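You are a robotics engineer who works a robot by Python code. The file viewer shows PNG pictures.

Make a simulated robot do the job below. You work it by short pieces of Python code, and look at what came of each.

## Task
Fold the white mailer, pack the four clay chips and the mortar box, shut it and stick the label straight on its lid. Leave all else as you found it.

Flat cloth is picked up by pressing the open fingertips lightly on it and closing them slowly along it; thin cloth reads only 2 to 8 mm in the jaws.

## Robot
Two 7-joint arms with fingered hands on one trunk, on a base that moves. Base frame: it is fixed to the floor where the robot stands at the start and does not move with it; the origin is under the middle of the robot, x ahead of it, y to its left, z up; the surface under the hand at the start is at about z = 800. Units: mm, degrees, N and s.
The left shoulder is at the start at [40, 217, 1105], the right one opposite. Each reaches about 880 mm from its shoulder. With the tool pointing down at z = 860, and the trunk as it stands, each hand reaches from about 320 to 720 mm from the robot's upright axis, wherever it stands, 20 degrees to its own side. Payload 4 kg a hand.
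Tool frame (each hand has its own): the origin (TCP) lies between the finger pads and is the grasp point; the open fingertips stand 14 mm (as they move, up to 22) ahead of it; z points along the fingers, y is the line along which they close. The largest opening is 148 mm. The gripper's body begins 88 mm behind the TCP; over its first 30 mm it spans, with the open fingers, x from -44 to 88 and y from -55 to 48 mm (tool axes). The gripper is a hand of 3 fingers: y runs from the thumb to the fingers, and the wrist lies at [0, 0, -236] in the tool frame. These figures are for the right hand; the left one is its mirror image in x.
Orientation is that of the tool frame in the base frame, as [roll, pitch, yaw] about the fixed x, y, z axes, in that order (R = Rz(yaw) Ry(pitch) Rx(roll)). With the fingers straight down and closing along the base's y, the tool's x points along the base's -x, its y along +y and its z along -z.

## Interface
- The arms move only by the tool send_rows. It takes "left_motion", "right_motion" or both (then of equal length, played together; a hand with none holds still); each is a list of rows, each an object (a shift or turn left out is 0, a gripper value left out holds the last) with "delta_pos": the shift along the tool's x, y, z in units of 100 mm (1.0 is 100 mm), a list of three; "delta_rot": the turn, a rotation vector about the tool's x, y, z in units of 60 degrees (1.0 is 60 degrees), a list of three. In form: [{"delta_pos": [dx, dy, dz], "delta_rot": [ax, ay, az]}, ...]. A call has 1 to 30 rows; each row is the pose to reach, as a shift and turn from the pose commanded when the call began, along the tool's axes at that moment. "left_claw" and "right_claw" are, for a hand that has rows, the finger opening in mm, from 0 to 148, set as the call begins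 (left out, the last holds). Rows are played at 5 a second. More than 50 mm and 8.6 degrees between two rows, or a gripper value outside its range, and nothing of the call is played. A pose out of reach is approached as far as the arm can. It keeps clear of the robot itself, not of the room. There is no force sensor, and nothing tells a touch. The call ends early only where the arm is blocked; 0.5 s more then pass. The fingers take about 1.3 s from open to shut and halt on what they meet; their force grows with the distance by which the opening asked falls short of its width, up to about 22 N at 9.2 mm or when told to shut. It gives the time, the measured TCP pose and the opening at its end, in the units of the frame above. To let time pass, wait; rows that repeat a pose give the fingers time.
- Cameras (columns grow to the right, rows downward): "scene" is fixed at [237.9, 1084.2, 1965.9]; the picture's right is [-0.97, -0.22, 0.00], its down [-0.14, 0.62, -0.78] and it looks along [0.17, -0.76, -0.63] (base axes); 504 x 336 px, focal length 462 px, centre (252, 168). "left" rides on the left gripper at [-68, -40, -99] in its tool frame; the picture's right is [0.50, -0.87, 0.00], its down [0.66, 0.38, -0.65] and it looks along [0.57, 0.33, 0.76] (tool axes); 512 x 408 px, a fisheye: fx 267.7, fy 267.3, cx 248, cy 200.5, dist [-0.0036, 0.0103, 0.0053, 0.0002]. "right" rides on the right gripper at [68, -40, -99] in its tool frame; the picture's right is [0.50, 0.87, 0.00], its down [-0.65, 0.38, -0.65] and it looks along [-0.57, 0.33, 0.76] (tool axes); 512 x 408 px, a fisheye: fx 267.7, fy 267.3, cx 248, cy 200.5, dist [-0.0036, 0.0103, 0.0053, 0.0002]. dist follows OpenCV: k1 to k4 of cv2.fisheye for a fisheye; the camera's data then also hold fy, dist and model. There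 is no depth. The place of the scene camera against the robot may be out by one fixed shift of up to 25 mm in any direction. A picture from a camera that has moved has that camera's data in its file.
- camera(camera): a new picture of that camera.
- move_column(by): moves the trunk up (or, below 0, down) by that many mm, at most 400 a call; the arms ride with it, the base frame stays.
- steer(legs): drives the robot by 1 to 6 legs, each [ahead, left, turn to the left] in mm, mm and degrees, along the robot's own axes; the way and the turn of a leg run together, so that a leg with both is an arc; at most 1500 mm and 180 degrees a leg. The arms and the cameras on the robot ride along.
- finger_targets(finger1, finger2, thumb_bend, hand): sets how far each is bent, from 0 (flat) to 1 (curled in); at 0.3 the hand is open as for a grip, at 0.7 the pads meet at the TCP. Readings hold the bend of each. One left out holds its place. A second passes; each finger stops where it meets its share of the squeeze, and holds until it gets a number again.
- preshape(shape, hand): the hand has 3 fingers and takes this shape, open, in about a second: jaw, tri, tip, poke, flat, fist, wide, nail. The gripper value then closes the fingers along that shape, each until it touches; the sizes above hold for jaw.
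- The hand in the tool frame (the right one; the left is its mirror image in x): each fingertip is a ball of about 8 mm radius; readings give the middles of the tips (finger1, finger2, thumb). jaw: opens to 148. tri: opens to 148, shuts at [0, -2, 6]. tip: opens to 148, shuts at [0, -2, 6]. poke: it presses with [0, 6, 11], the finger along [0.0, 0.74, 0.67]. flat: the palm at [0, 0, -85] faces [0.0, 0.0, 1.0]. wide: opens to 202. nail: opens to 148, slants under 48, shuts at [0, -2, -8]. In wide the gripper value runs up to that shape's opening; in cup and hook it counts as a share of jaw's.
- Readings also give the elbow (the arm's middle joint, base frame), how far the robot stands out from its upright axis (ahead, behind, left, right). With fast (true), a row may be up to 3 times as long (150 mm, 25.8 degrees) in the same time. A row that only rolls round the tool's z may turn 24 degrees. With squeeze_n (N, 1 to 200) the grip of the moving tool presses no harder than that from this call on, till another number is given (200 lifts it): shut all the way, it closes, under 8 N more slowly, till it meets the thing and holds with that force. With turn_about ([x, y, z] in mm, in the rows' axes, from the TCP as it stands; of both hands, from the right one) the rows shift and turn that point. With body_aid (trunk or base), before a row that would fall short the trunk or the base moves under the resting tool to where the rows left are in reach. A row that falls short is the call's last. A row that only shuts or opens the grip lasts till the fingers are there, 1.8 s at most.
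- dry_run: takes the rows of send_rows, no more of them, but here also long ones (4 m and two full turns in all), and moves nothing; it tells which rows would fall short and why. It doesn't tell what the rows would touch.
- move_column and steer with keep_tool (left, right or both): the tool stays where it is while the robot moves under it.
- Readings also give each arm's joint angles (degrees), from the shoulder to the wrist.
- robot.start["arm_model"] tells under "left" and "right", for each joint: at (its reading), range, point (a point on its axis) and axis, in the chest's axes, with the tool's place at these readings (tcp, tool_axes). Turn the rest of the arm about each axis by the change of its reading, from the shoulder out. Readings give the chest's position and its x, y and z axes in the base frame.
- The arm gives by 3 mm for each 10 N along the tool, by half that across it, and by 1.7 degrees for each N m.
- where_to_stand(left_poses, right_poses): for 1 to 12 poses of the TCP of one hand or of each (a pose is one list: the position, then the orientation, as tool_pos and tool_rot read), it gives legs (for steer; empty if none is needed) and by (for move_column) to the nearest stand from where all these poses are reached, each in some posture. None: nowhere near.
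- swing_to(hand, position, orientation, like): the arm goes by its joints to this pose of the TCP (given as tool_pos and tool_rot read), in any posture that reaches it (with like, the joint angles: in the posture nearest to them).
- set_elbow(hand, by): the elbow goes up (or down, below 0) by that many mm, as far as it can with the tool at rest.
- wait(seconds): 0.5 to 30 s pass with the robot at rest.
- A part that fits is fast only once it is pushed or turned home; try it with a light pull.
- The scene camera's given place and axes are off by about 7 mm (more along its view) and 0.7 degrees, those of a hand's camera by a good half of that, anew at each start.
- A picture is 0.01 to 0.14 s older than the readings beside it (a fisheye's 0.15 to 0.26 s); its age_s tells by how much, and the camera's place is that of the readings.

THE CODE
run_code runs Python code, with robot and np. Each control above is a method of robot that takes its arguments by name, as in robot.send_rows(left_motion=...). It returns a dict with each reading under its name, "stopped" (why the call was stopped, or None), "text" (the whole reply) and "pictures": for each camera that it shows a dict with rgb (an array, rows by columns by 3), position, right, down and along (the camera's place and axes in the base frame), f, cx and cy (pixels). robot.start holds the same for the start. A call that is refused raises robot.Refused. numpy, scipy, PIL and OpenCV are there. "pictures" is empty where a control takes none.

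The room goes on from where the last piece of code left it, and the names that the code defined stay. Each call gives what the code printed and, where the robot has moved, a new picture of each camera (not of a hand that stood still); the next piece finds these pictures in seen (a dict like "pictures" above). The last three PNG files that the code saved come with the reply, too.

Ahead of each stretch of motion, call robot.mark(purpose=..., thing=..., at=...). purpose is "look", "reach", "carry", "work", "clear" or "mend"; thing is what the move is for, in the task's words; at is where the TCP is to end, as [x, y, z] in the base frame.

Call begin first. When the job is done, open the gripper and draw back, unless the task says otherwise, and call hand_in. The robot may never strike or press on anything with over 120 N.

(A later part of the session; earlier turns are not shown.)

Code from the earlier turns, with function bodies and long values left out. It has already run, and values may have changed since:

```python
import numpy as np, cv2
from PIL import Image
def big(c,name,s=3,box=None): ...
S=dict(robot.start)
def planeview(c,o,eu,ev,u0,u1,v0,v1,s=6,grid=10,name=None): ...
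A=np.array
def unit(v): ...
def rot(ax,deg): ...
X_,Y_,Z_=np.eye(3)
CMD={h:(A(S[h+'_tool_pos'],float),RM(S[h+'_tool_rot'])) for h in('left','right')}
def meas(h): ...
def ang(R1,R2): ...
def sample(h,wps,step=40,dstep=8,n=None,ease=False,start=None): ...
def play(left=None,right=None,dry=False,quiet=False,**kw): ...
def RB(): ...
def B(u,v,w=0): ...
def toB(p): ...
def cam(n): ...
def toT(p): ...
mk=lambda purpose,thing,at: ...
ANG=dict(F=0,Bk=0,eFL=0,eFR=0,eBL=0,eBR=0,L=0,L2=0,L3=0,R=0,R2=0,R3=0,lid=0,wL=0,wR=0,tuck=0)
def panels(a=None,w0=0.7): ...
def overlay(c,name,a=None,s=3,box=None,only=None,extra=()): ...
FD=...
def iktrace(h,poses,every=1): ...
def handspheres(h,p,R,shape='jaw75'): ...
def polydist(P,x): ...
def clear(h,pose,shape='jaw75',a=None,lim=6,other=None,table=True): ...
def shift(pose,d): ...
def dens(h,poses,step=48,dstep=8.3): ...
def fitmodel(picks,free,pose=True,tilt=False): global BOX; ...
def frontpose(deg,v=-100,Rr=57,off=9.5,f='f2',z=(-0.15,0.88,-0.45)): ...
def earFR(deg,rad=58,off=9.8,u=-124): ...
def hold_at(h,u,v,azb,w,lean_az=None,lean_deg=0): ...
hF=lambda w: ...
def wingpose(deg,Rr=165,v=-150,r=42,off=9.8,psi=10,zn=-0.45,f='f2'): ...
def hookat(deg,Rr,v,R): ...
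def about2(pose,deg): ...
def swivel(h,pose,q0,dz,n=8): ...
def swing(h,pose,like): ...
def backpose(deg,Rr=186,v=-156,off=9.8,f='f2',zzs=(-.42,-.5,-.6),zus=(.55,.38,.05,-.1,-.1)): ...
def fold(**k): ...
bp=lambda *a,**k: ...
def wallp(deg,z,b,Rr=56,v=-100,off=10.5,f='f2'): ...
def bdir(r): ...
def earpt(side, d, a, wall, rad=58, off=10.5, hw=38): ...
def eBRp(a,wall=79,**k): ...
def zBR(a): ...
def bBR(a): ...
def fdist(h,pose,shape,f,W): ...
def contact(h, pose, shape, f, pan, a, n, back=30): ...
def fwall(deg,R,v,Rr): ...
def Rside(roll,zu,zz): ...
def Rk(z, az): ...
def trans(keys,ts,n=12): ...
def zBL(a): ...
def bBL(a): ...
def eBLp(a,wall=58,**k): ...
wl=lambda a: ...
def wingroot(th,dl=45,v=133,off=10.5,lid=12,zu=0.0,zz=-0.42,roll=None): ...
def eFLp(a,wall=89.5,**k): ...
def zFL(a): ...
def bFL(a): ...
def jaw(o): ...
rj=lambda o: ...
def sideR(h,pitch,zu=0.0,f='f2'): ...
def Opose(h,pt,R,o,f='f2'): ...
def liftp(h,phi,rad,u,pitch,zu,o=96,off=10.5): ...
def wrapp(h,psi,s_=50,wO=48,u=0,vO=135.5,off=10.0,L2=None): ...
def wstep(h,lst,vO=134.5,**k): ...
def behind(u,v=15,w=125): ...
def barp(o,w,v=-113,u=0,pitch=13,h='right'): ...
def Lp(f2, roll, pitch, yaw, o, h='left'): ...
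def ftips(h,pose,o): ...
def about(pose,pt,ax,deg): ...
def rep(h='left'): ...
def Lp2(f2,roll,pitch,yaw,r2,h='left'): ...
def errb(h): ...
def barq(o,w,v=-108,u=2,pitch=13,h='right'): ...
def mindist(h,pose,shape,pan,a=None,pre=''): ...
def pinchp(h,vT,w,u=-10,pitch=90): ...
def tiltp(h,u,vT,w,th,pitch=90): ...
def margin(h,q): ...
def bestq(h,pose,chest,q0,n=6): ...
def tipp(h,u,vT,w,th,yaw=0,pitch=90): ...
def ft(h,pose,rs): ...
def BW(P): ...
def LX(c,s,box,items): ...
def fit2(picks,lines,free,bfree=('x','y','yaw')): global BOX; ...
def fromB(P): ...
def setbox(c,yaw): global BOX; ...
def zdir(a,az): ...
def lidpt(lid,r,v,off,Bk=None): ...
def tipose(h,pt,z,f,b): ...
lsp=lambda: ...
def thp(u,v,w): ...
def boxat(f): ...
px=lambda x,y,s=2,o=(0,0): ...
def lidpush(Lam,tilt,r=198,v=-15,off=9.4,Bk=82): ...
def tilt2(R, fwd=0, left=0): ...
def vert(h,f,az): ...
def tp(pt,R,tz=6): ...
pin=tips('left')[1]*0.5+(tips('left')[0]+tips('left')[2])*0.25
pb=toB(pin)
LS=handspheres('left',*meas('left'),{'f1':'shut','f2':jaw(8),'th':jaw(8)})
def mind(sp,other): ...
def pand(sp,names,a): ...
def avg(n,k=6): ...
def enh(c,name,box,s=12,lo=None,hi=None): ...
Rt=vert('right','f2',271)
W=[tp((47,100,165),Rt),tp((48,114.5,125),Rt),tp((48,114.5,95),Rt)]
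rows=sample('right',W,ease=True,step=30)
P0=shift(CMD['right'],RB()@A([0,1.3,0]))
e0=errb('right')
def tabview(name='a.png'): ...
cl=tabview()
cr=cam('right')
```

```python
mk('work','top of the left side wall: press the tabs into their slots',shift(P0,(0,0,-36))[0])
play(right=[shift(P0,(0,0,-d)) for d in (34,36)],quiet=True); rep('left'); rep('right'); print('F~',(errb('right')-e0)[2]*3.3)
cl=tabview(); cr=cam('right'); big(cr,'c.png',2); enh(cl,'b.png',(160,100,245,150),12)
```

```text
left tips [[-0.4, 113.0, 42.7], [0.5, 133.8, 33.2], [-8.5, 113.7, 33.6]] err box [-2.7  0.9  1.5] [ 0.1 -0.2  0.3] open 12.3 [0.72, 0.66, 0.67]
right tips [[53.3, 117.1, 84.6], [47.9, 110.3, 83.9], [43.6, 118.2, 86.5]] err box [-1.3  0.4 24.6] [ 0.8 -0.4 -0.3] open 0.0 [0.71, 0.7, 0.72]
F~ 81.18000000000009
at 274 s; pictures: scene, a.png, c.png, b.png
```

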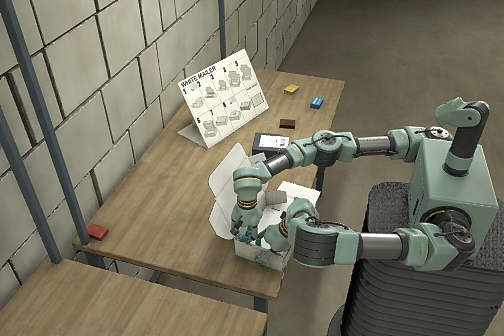

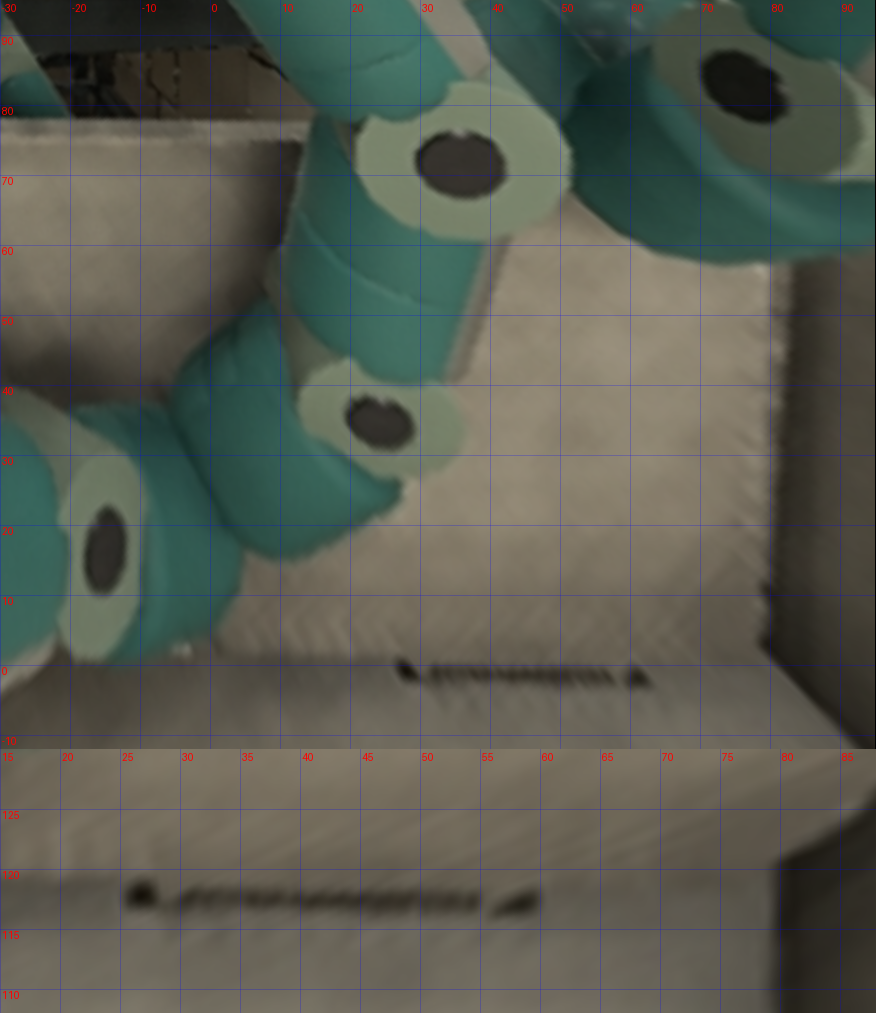

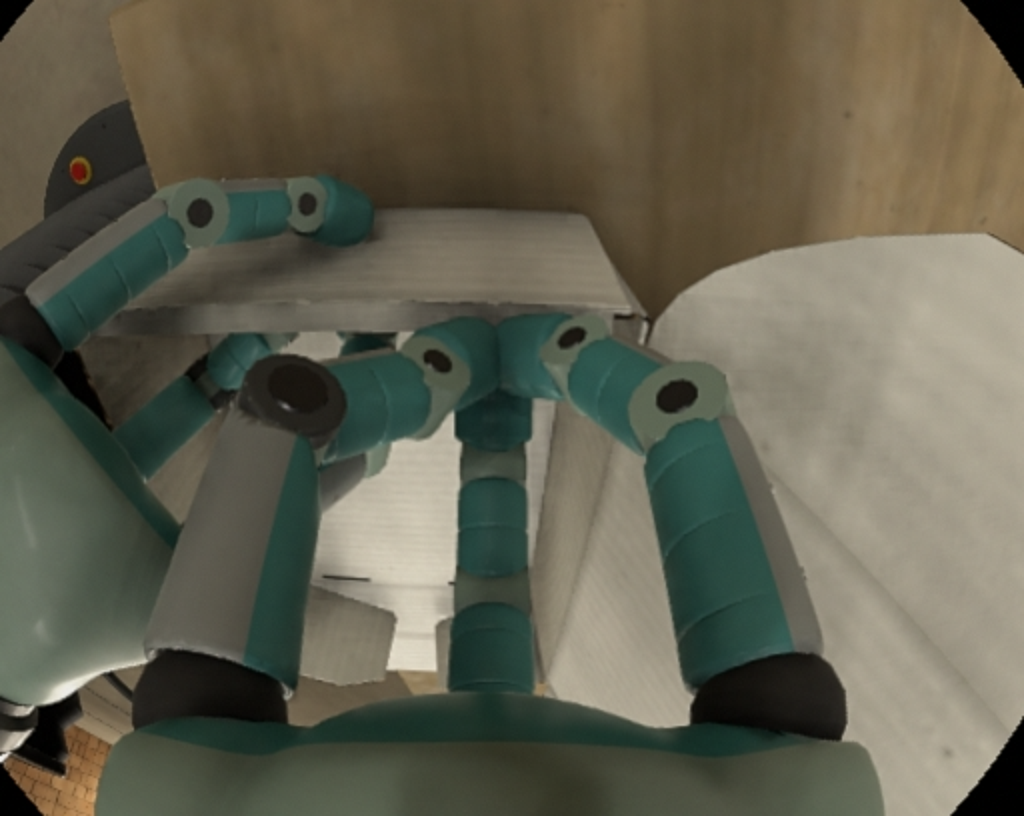

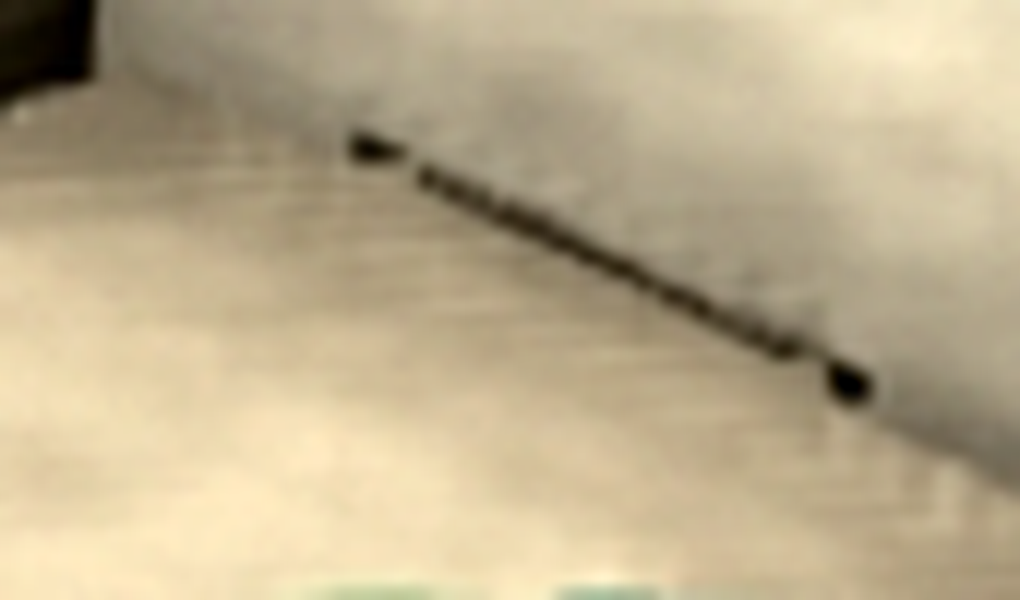

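```python
ANG.update(L2=84,L3=97,F=85,Bk=85.5)
def earp(v,w=48,o=76,tilt=14):
    R=tilt2(vert('right','f2',270),0,tilt); mid=(unit(FD['right']['f1'])+unit(FD['right']['th']))/2*rj(o)+Z_*6
    return (B(0,v,w)-R@mid,R)
up=[shift(P0,(0,0,-18)),shift(P0,(0,0,5))]
W=[tp((46,100,140),Rt),tp((25,0,160),Rt),earp(-150,w=125,tilt=8)]
rows=up+sample('right',W,start=up[-1],ease=True,step=45)
for i,P in enumerate(rows): print(toB(P[0]),clear('right',P,'shut' if i<5 else jaw(76),other=LS,lim=4))
r=play(right=rows,dry=True)
if 'every row is in reach' in r['text']:
    mk('clear','left side wall of the mailer',rows[3][0]); play(right=rows[:4],quiet=True)
    cl=tabview('a.png')
    mk('reach','right ears of the mailer',rows[-1][0]); play(right=rows[4:],right_claw=76); rep('left'); rep('right')
    cl=cam('left'); cr=cam('right'); overlay(cl,'b.png',s=2); overlay(cr,'c.png',s=2)
```

```text
[ 48.  115.8  83. ] thtip/L2:-6 f1tip/L2:-6 thtip/L3:-6 f1tip/L3:-6 f1tip/L:-3 thtip/L:-3 thtip/eBL:-3 f1tip/eBL:-3 th2/L2:-2 f12/L2:-2 th2/L3:-2 f12/L3:-2 f12/L:-2 th2/L:-1 th2/eBL:0 f12/eBL:1 f2tip/L3:1 f2tip/L2:1 f11/wL:2 th2/o_f11:9 thtip/o_f11:11 f22/o_f11:11 f21/o_f11:12 th1/o_f11:13 f2tip/o_f11:13 th0/o_palm:14
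[ 48.  115.8 106. ] th1/o_palm:11 f22/o_f11:11 f2tip/o_f11:11 th2/o_f11:12 thtip/o_f11:12 th0/o_palm:13
[ 46.9 106.8 128.8] th1/o_palm:11
[ 41.5  78.6 150.3] 
[ 33.3  39.4 158.1] 
[ 25.    0.2 166. ] thtip/o_cam:6 th2/o_cam:9
[ 19.3 -39.3 157.3] 
[ 13.7 -78.8 148.6] 
[   8.  -118.2  139.9] 
[   2.3 -157.7  131.2] 
[  -0.  -173.5  127.8] 
every row is in reach
right fingertips at the last pose, as now bent (base frame): [[371.0, -150.0, 922.0], [364.0, -156.0, 920.0], [361.0, -147.0, 925.0]]
["right joints allow a turn about the tool's z of: [310.0, -70.0]"]
right pos [ 364.  -152.4  926.2] err [ 0.5 -2.3 -1.6] angerr 0.1 open 75.7 bend [0.49, 0.5, 0.49] q [97.1, 42.0, -88.9, 108.2, -114.4, 103.9, -104.2] elb [214.7, -427.3, 1139.9]
left tips [[1.8, 111.6, 42.5], [2.4, 130.9, 33.4], [-5.7, 111.9, 33.6]] err box [ 0.1 -0.8  1.5] [-0.   0.   0.1] open 13.6 [0.73, 0.66, 0.67]
right tips [[40.6, -151.5, 123.3], [1.7, -220.1, 113.7], [-38.9, -152.4, 123.2]] err box [ 1.  -2.1 -1.6] [-0. -0.  0.] open 75.7 [0.49, 0.5, 0.49]
at 279 s; pictures: scene, right, a.png, b.png, c.png
```

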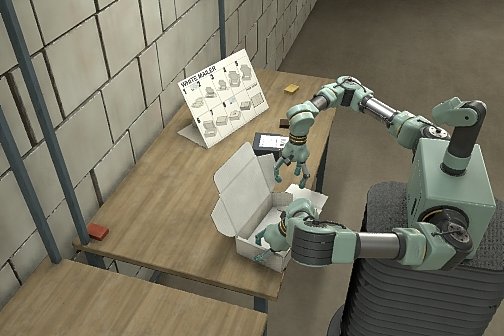

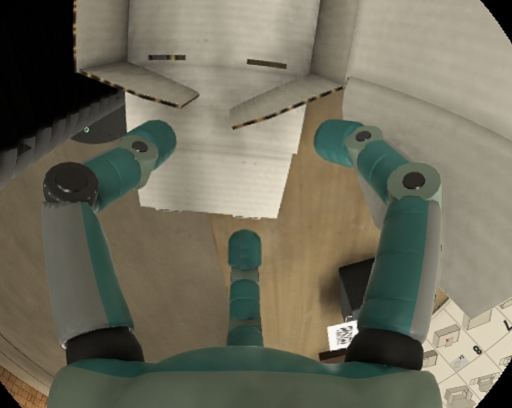

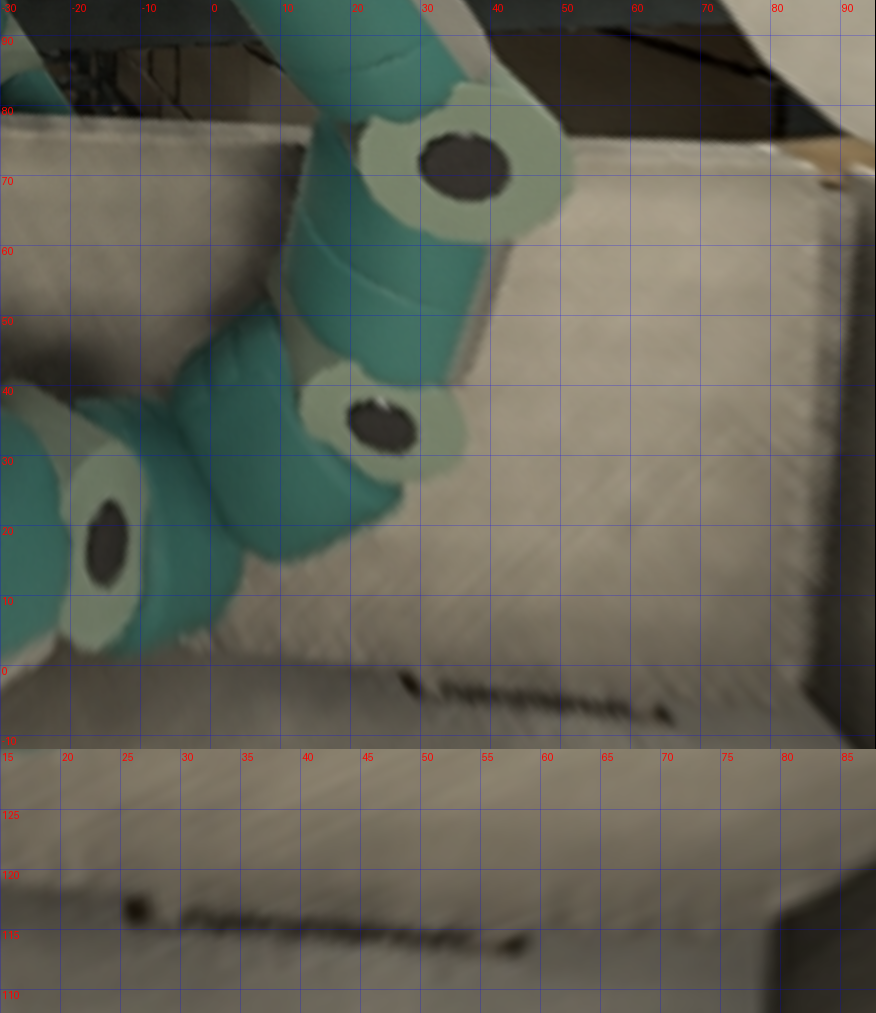

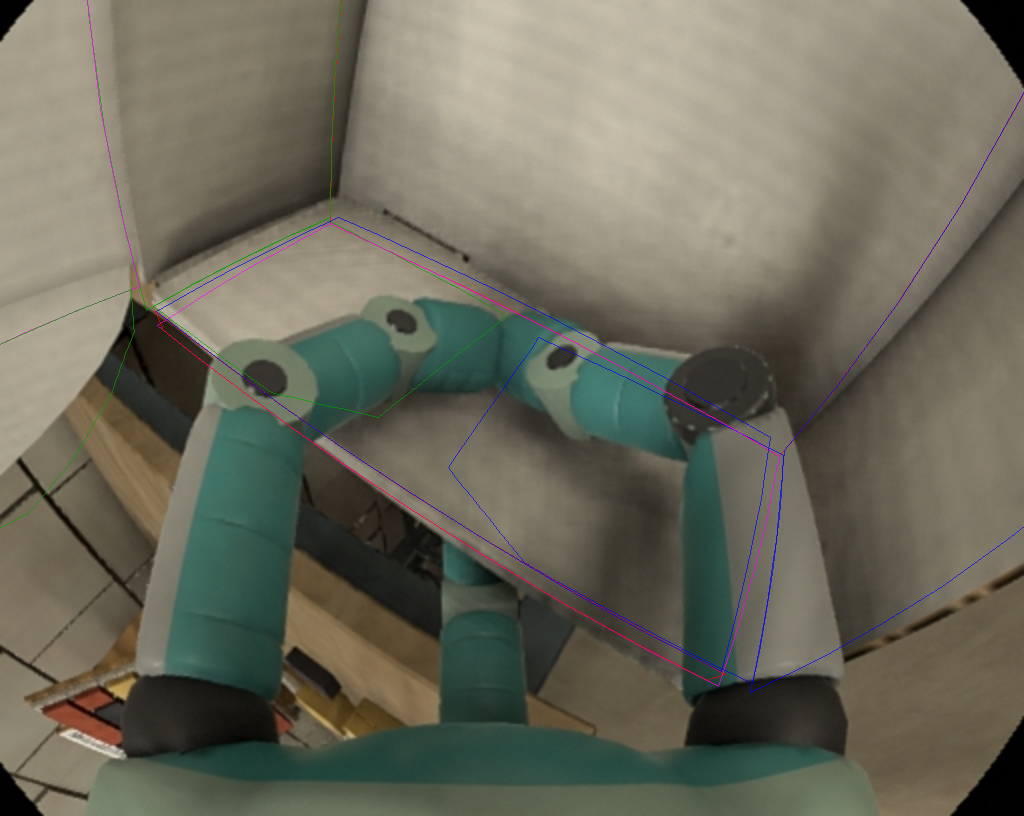

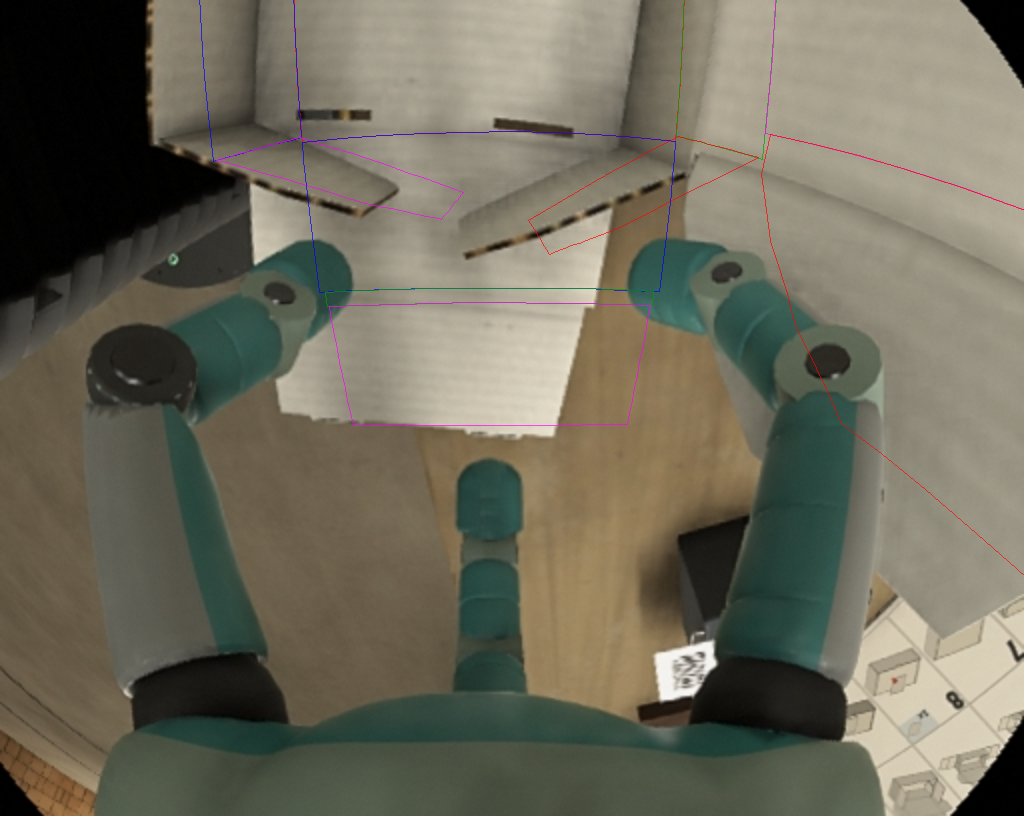

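```python
setbox(pin-rot(Z_,-16.5)@A([pb[0],pb[1],0]),-16.5)
picks=[(cr,'F',(-154,-122.5),px(154,141)),(cr,'base',(-82,-122.5),px(257,122)),(cr,'base',(82,-122.5),px(622,146)),(cr,'R3',(-75.3,-275.5),px(281,412)),(cr,'R3',(75.3,-275.5),px(556,436)),
       (cr,'R',(82,-197.5),px(595,306)),(cr,'Bk',(154.5,-122.5),px(692,175)),
       (cr,'eBR',(136,-199.5),px(465,257)),(cr,'eBR',(84,-199.5),px(460,222)),(cr,'eFR',(-84,-199.5),px(397,190)),(cr,'eFR',(-136,-199.5),px(360,213)),
       (cl,'base',(82,119),px(338,196))]
fit2(picks,[(cl,'F',((-154,-122.5),(-154,122.5)),px(960,602)),(cl,'Bk',((154.5,-122.5),(154.5,122.5)),px(112,80))],['F','Bk','eBR','eFR'])
rep('left'); overlay(cl,'b.png',s=2); overlay(cr,'c.png',s=2)
for v in (125,0,-125,-200,-275):
    a=toT(B(0,v,0))[0]; b=toT(B(1,v,0))[0]; print(v,'edge u',(-269.5-a)/(b-a))
```

```text
c [385.1  23.4] T [-211.4   31.4] {'yaw': -17.0} {'F': 86.2, 'Bk': 84.9, 'eBR': 58.0, 'eFR': 68.1}
res [1.6 3.7 1.1 1.4 1.7 2.6 1.9 0.8 0.7 0.7 2.  2.9] [ 0.5 -1.9]
left tips [[4.1, 111.6, 42.5], [2.9, 130.8, 33.4], [-3.4, 111.2, 33.6]] err box [ 0.2 -0.8  1.5] [-0.   0.   0.1] open 13.6 [0.73, 0.66, 0.67]
125 edge u -86.87099219060941
0 edge u -59.447605886307684
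-125 edge u -32.02421958200596
-200 edge u -15.5701877994249
-275 edge u 0.8838439831561323
at 279 s; pictures: b.png, c.png
```

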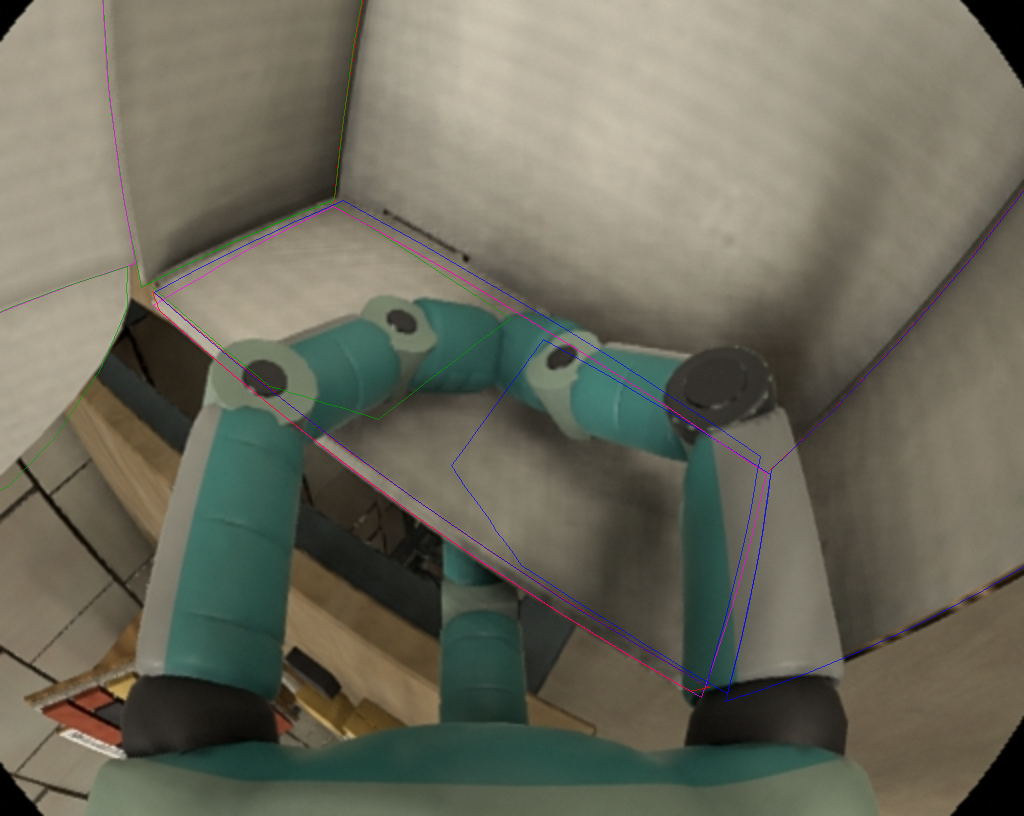

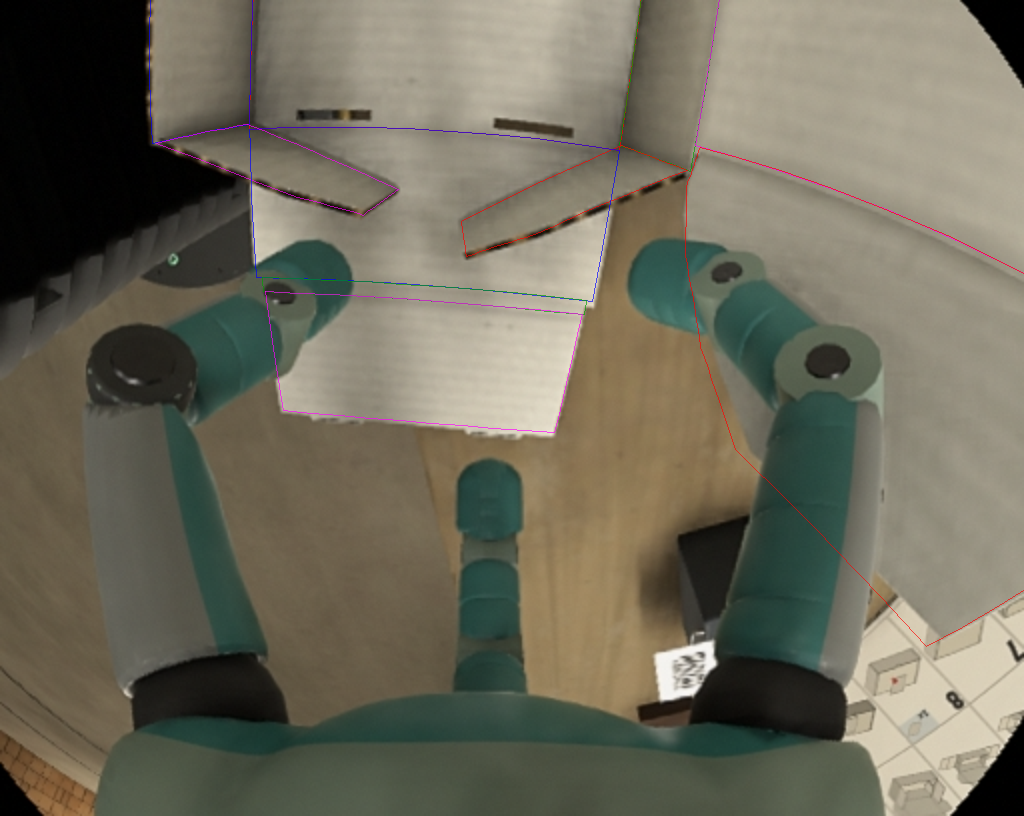

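```python
RS=lambda sh: handspheres('right',*meas('right'),sh)
Lm=CMD['left']; Rf=vert('left','f2',120)
print(ang(Lm[1],Rf), clear('left',meas('left'),jaw(45),lim=8))
LF=tp((6,48,9.5),Rf)
Rh=sample('left',[(Lm[0],Rf)],n=4)
W=[shift(Lm,(0,0,30)),(Lm[0]+A([0,0,66.]),Rh[0][1]),tp((5,85,100),Rh[2][1]),tp((6,52,75),Rf),tp((6,48,30),Rf),LF]
rowsL=sample('left',W,ease=True,step=35)
for P in rowsL: print(toB(P[0]),clear('left',P,jaw(45),other=RS(jaw(76)),lim=6))
r=play(left=rowsL+[shift(LF,(0,0,-6))],dry=True); iktrace('left',rowsL,3)
```

```text
32.72381618491806 f1tip/L3:-2 f12/L3:-1 f1tip/eBL:2 f12/eBL:3 f11/L2:4 f11/L3:4 f12/L2:5 f1tip/L:5 f12/L:6
[ -0.7 118.   58.8] f1tip/L3:-3 f12/L3:-2 f12/L2:-1 f1tip/L2:0 f1tip/eBL:1 f12/eBL:2 f1tip/L:4 f12/L:6
[ -0.7 118.   93.7] 
[  1.  106.5 104.5] 
[  3.4  90.2 105.6] 
[ 5.2 66.4 92. ] 
[ 6.  50.5 64.3] 
[ 6.  48.  29.5] 
[ 6.  48.  15.5] f1tip/base:-1 f2tip/base:-1 thtip/base:-1 f1tip/table:2 f2tip/table:2 thtip/table:2 f12/base:4 f22/base:4 th2/base:4
every row is in reach
left fingertips at the last pose, as now bent (base frame): [[409.0, 60.0, 812.0], [404.0, 79.0, 802.0], [398.0, 61.0, 809.0]]
0 e0.0 [ 110.    26.9 -125.3  117.9 -139.9   71.6  -67.8] elb [ 243.6  371.3 1201.9] wr [-114.3   82.6  262.2]
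3 e0.0 [ 111.9   22.3 -116.1   98.9 -105.    80.5  -91.9] elb [ 249.2  341.7 1220.6] wr [-35.1  75.  337.6]
6 e0.0 [ 101.5   15.  -115.7   87.6 -100.1   80.8  -92.8] elb [ 276.9  296.5 1161.8] wr [  6.   48.  265.2]
7 e0.0 [ 100.    14.8 -116.1   87.2 -100.9   79.7  -92.2] elb [ 278.5  295.3 1152.6] wr [  6.   48.  251.2]
at 279 s; pictures: scene
```

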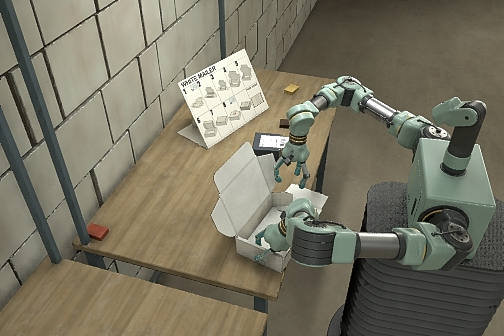

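```python
dv=RB()@A([0,-7,0.])
W=[shift(Lm,dv+A([0,0,6])),shift(Lm,dv+A([0,0,30])),(Lm[0]+dv+A([0,0,66.]),Rh[0][1]),tp((5,85,100),Rh[2][1]),tp((6,52,75),Rf),tp((6,48,40),Rf)]
rowsL=[Lm]+[W[0]]+sample('left',W[1:],start=W[0],ease=True,step=35)
for P in rowsL: print(toB(P[0]),clear('left',P,jaw(45),lim=4))
mk('clear','left side wall of the mailer',rowsL[3][0])
play(left=rowsL[:1],left_claw=45,quiet=True); rep('left')
if S['left_opening']>38:
    mk('reach','floor of the mailer (hold it down)',LF[0])
    play(left=rowsL[1:]); rep('left')
cl=tabview('a.png'); cr=cam('right'); overlay(cl,'b.png',s=2); overlay(cr,'c.png',s=2)
```

```text
[ -0.7 118.   37.8] f1tip/L3:-3 f12/L3:-1 f1tip/eBL:1 f12/eBL:2 f11/L2:4 f11/L3:4
[ -0.7 111.   43.8] 
[ -0.7 111.   64.6] f1tip/L3:4 f1tip/L2:4
[ -0.7 111.   99.3] 
[  1.4 100.  104.7] 
[  3.8  87.2 105.7] 
[ 5.4 62.6 89.1] 
[ 6.  49.6 59.8] 
[ 6. 48. 46.] 
left tips [[30.2, 109.1, 48.0], [-6.1, 147.9, 34.3], [-14.9, 96.5, 20.9]] err box [ 0.2 -0.8  1.4] [-0.1  0.1 -0.1] open 45.3 [0.57, 0.57, 0.58]
["left joints allow a turn about the tool's z of: [80.0, -270.0]"]
left pos [404.3  67.3 846. ] err [-0.5 -0.3  0. ] angerr 0.4 open 45.4 bend [0.58, 0.57, 0.58] q [104.9, 14.9, -117.1, 89.9, -97.6, 79.8, -91.7] elb [271.6, 297.1, 1185.3]
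left tips [[36.7, 47.1, 39.9], [-9.0, 74.9, 39.9], [-9.6, 21.0, 40.0]] err box [-0.4 -0.4  0. ] [ 0.2 -0.2 -0.2] open 45.4 [0.58, 0.57, 0.58]
at 283 s; pictures: scene, left, a.png, b.png, c.png
```

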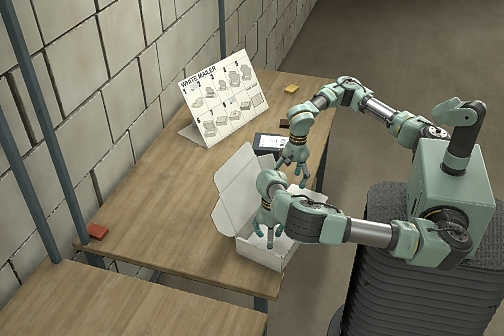

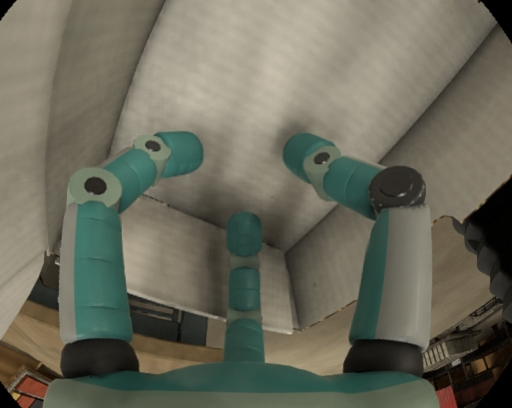

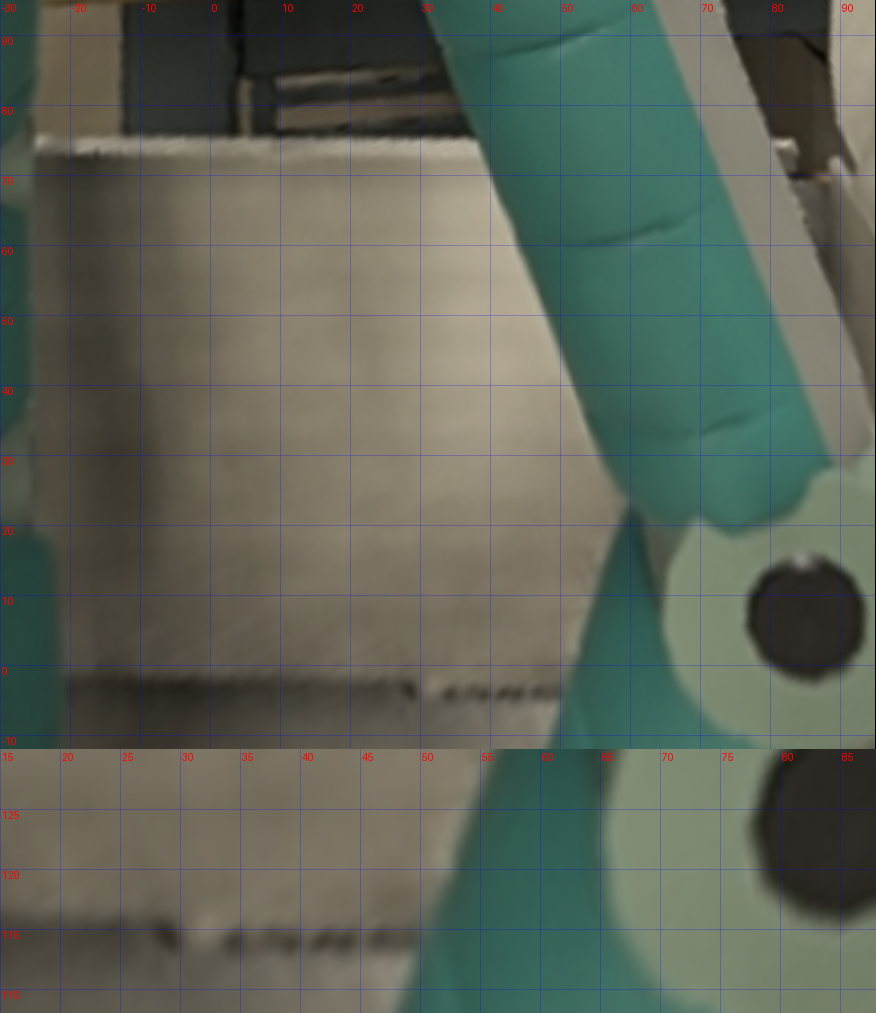

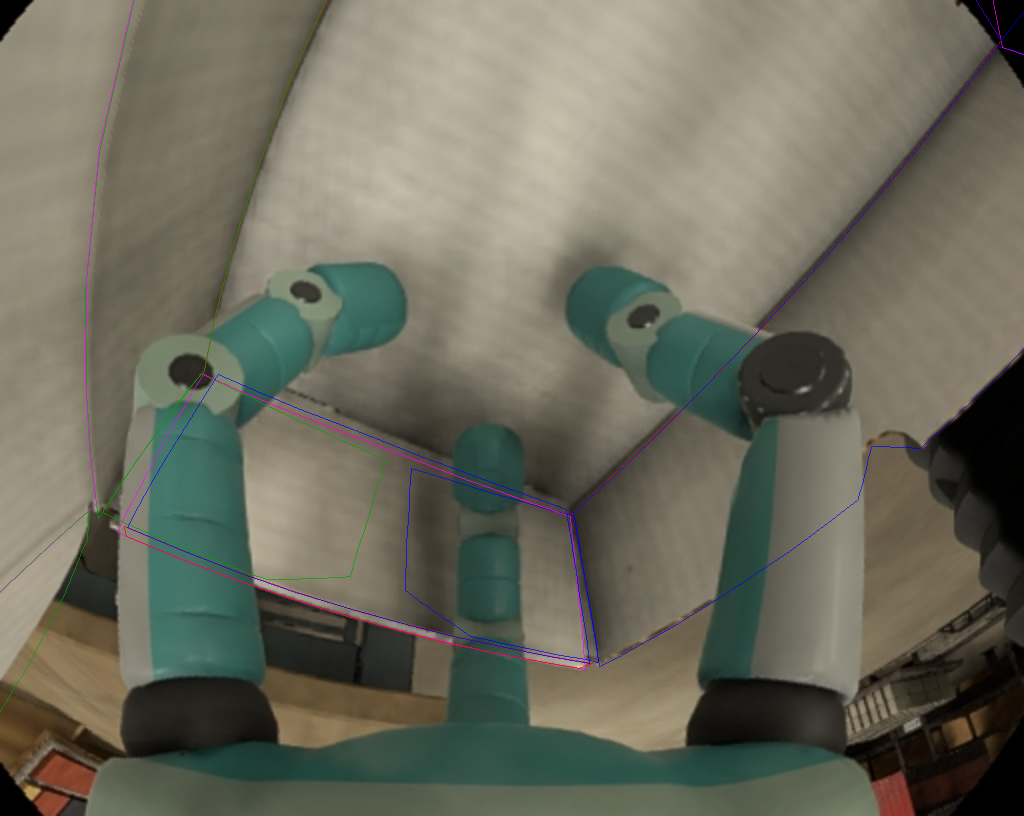

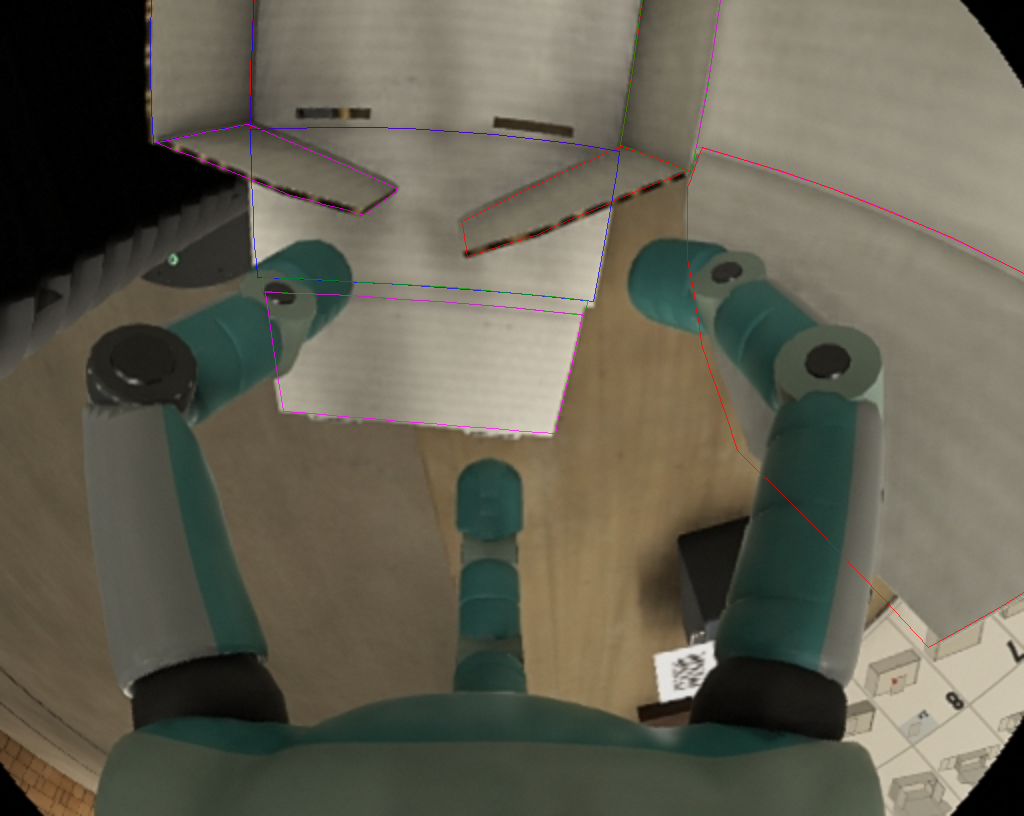

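```python
ANG.update(F=86,Bk=85,eBR=58,eFR=68)
from scipy.optimize import brentq
def earang(P,o,n):
    sp=[x for x in handspheres('right',*P,jaw(o)) if x[0].startswith('f1' if n=='eBR' else 'th')]
    for e in np.arange(170,40,-1.):
        W=BW(panels({n:e})[n][0]); d=min((polydist(W,c)-r-0.9,m) for m,c,r in sp)
        if d[0]<0: return e,d[1]
    return None
for v in (-165,-150,-135,-125,-118,-112,-106):
    P=earp(v,w=46,o=76,tilt=16); print(v,earang(P,76,'eBR'),earang(P,76,'eFR'))
LS=handspheres('left',*LF,jaw(45))
P=earp(-108,w=46,o=76,tilt=16); print(clear('right',P,jaw(76),a={'eBR':125,'eFR':125},other=LS,lim=12))
```

```text
-165 (np.float64(55.0), 'f1tip') (np.float64(55.0), 'thtip')
-150 (np.float64(69.0), 'f1tip') (np.float64(68.0), 'thtip')
-135 (np.float64(86.0), 'f1tip') (np.float64(85.0), 'thtip')
-125 (np.float64(98.0), 'f11') (np.float64(98.0), 'th1')
-118 (np.float64(109.0), 'f11') (np.float64(109.0), 'th1')
-112 (np.float64(117.0), 'f11') (np.float64(118.0), 'th1')
-106 (np.float64(124.0), 'f11') (np.float64(125.0), 'th1')
th1/eFR:1 f11/eBR:2 th2/eFR:2 f12/eBR:3 thtip/eFR:5 f1tip/eBR:5
at 283 s; pictures: none, as the robot has not moved
```

```python
ep=lambda v,w=46: earp(v,w=w,o=76,tilt=16)
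app=sample('right',[ep(-172,95),ep(-172,52),ep(-162)],ease=True,step=35)
push=[ep(v) for v in (-145,-128,-115,-107)]
LFp=shift(LF,(0,0,-7))
rl=sample('left',[LF],n=len(app)-1,ease=True)+[LFp]
for P in app: print(toB(P[0]),clear('right',P,jaw(76),lim=4))
r=play(left=rl,right=app+push,dry=True)
if 'every row is in reach' in r['text']:
    mk('work','right ears of the mailer: fold them in',push[-1][0])
    play(left=rl,right=app+push,quiet=True); rep('left'); rep('right')
    cr=cam('right'); overlay(cr,'b.png',s=2,a={'eBR':123,'eFR':123})
    play(right=[ep(-122),ep(-145),ep(-155)],quiet=True)
    cr=cam('right'); overlay(cr,'c.png',s=2,a={'eBR':90,'eFR':90})
```

```text
[  20.7 -179.6  117.4] 
[   5.  -191.7  100. ] 
[  -0.  -195.7   76.6] 
[  -0.  -194.7   50.9] 
[  -0.  -185.7   45.5] f1tip/eBR:-0 f12/eBR:1
every row is in reach
left fingertips at the last pose, as now bent (base frame): [[433.0, 57.0, 804.0], [397.0, 97.0, 804.0], [382.0, 46.0, 804.0]]
right fingertips at the last pose, as now bent (base frame): [[393.0, -90.0, 846.0], [335.0, -142.0, 826.0], [317.0, -67.0, 846.0]]
left tips [[31.3, 43.6, 12.3], [-8.0, 67.2, 11.4], [-9.7, 20.5, 11.8]] err box [-0.9 -3.4  7.9] [-0.2  0.  -0.4] open 44.6 [0.6, 0.61, 0.58]
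right tips [[40.2, -106.3, 45.5], [1.2, -172.4, 26.6], [-39.5, -106.8, 45.7]] err box [ 0.4  0.5 -0.2] [0.1 0.1 0.2] open 75.7 [0.5, 0.5, 0.49]
at 287 s; pictures: scene, right, left, b.png, c.png
```

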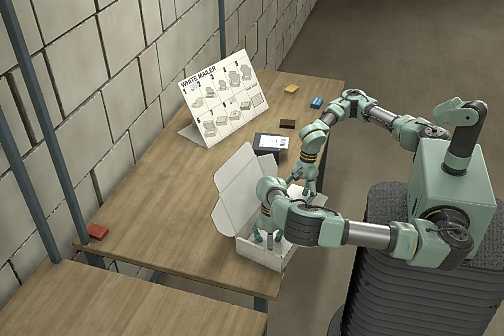

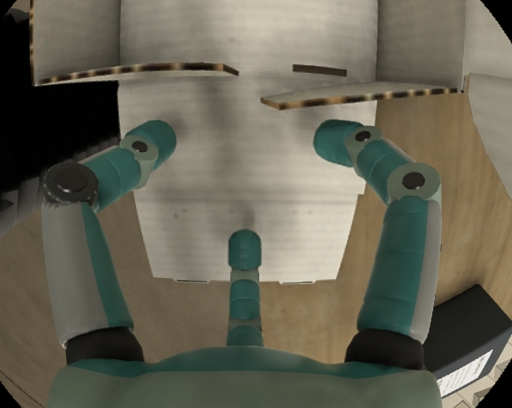

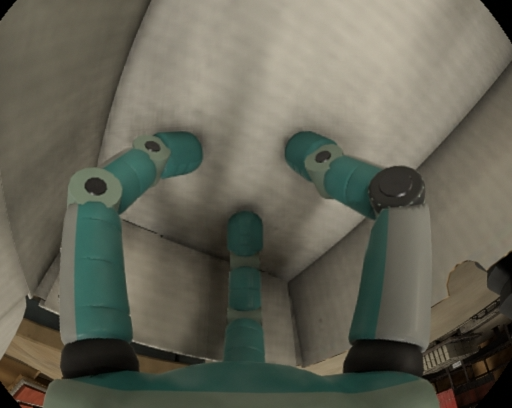

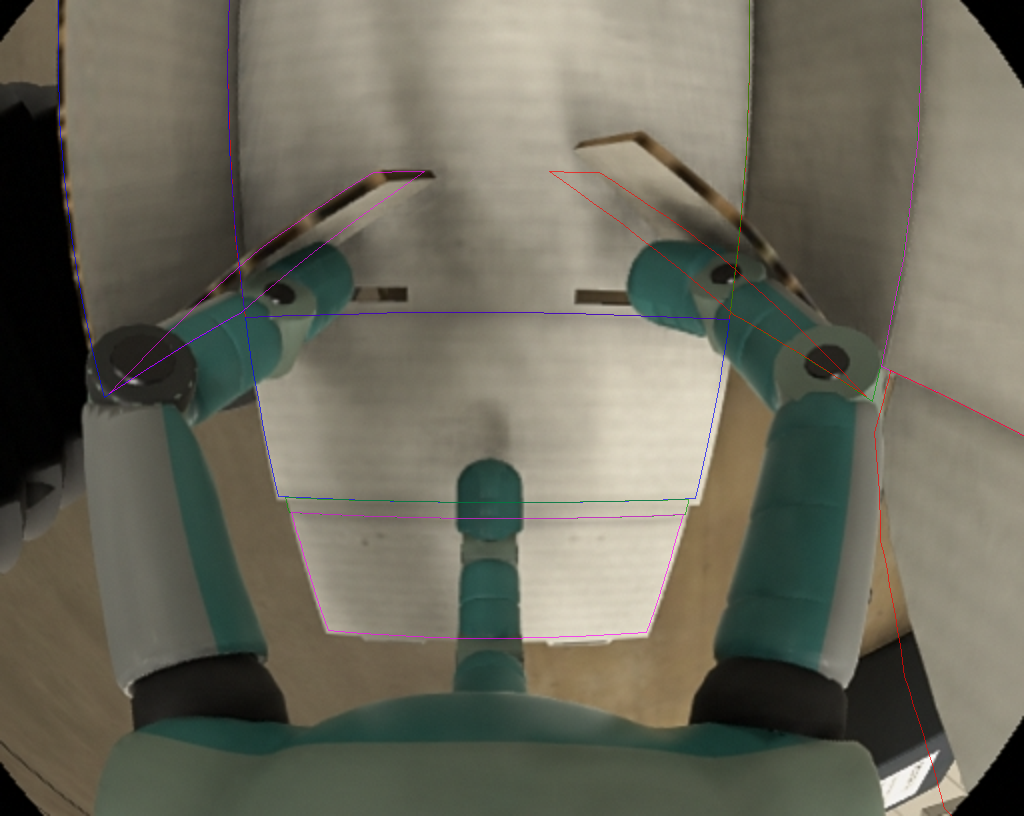

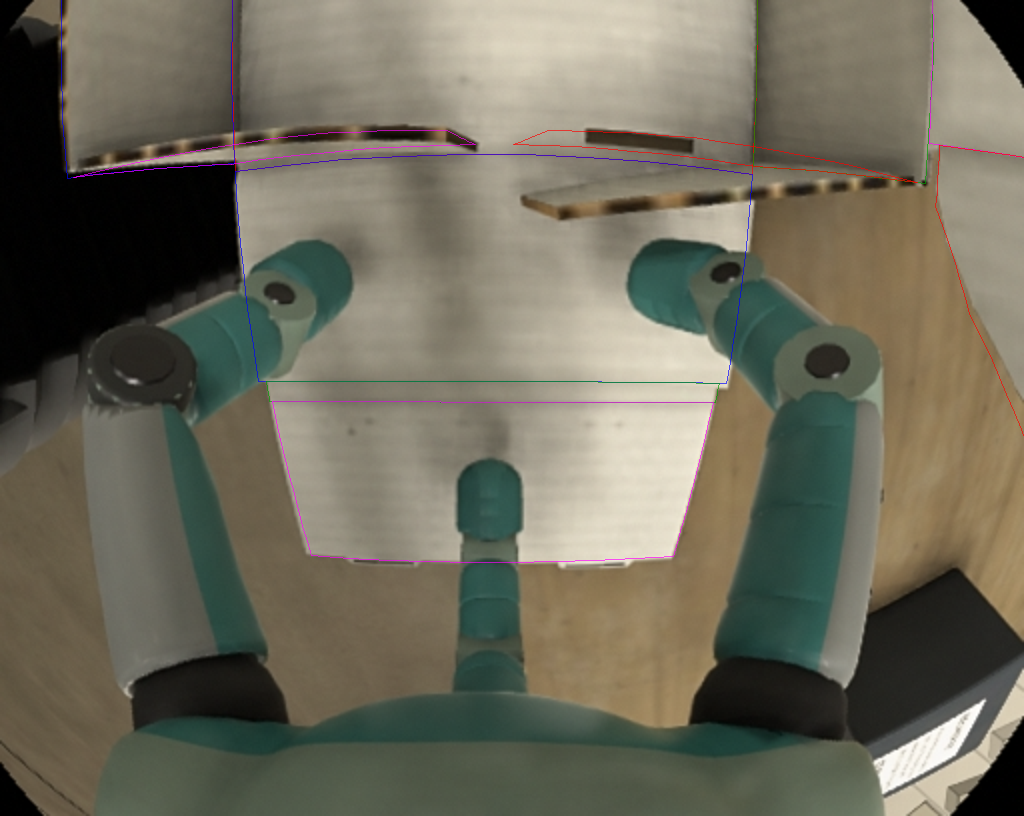

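```python
ANG.update(eFR=90,eBR=78); LS=handspheres('left',*meas('left'),jaw(42))
def ep1(u,v,az,w=48,tilt=14,fwd=6):
    R=tilt2(vert('right','f2',az),fwd,tilt); return Opose('right',(u,v,w),R,76,'f1')
for u,v,az in ((42,-138,285),(44,-120,298),(46,-105,305),(49,-96,310),(52,-92,312),(54,-89,314)):
    P=ep1(u,v,az); print(u,v,az,earang(P,76,'eBR'),ftips('right',P,76)['th'],ftips('right',P,76)['f2'],clear('right',P,jaw(76),a={'eBR':175},other=LS,lim=8))
```

```text
42 -138 285 (np.float64(83.0), 'f12') [ -33.6 -157.9   35.1] [  23.5 -212.3   27.4] 
44 -120 298 (np.float64(109.0), 'f12') [ -24.7 -156.1   31.7] [  43.3 -196.9   28.6] 
46 -105 305 (np.float64(128.0), 'f12') [ -17.4 -149.1   30.3] [  54.9 -181.6   29.7] 
49 -96 310 (np.float64(139.0), 'f12') [ -10.1 -145.4   29.4] [  64.7 -171.8   30.7] 
52 -92 312 (np.float64(144.0), 'f12') [  -5.3 -143.5   29.1] [  70.4 -167.2   31.1] 
54 -89 314 (np.float64(148.0), 'f12') [  -1.3 -142.4   28.8] [  75.  -163.6   31.5] palm/wR:5
at 287 s; pictures: none, as the robot has not moved
```

```python
pu=[ep1(*x) for x in ((42,-138,282),(44,-120,296),(46,-105,305),(49,-96,310),(52,-92,312))]
back=[ep1(47,-104,306),ep1(42,-130,290),ep1(30,-165,276,w=52,tilt=18,fwd=2)]
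rows=dens('right',pu+back)
print(len(rows)); r=play(right=rows,dry=True)
if 'every row is in reach' in r['text']:
    mk('work','right back ear of the mailer: fold it in',pu[-1][0])
    n=len(dens('right',pu))
    play(right=rows,quiet=True); rep('left'); rep('right')
    cr=cam('right'); overlay(cr,'c.png',s=2,a={'eBR':90,'eFR':90})
```

```text
13
every row is in reach
right fingertips at the last pose, as now bent (base frame): [[367.0, -143.0, 852.0], [316.0, -200.0, 828.0], [289.0, -128.0, 846.0]]
left tips [[39.4, 43.5, 12.5], [-7.4, 70.8, 13.3], [-8.6, 16.6, 12.5]] err box [ 2.1 -3.5 10.3] [ 0.5 -0.4 -0.2] open 45.3 [0.57, 0.57, 0.57]
right tips [[32.6, -164.7, 52.6], [1.6, -234.2, 28.6], [-46.5, -173.5, 46.5]] err box [ 2.3 -0.5  0.3] [ 0.1 -0.3 -0.1] open 76.1 [0.49, 0.5, 0.49]
at 290 s; pictures: scene, right, c.png
```

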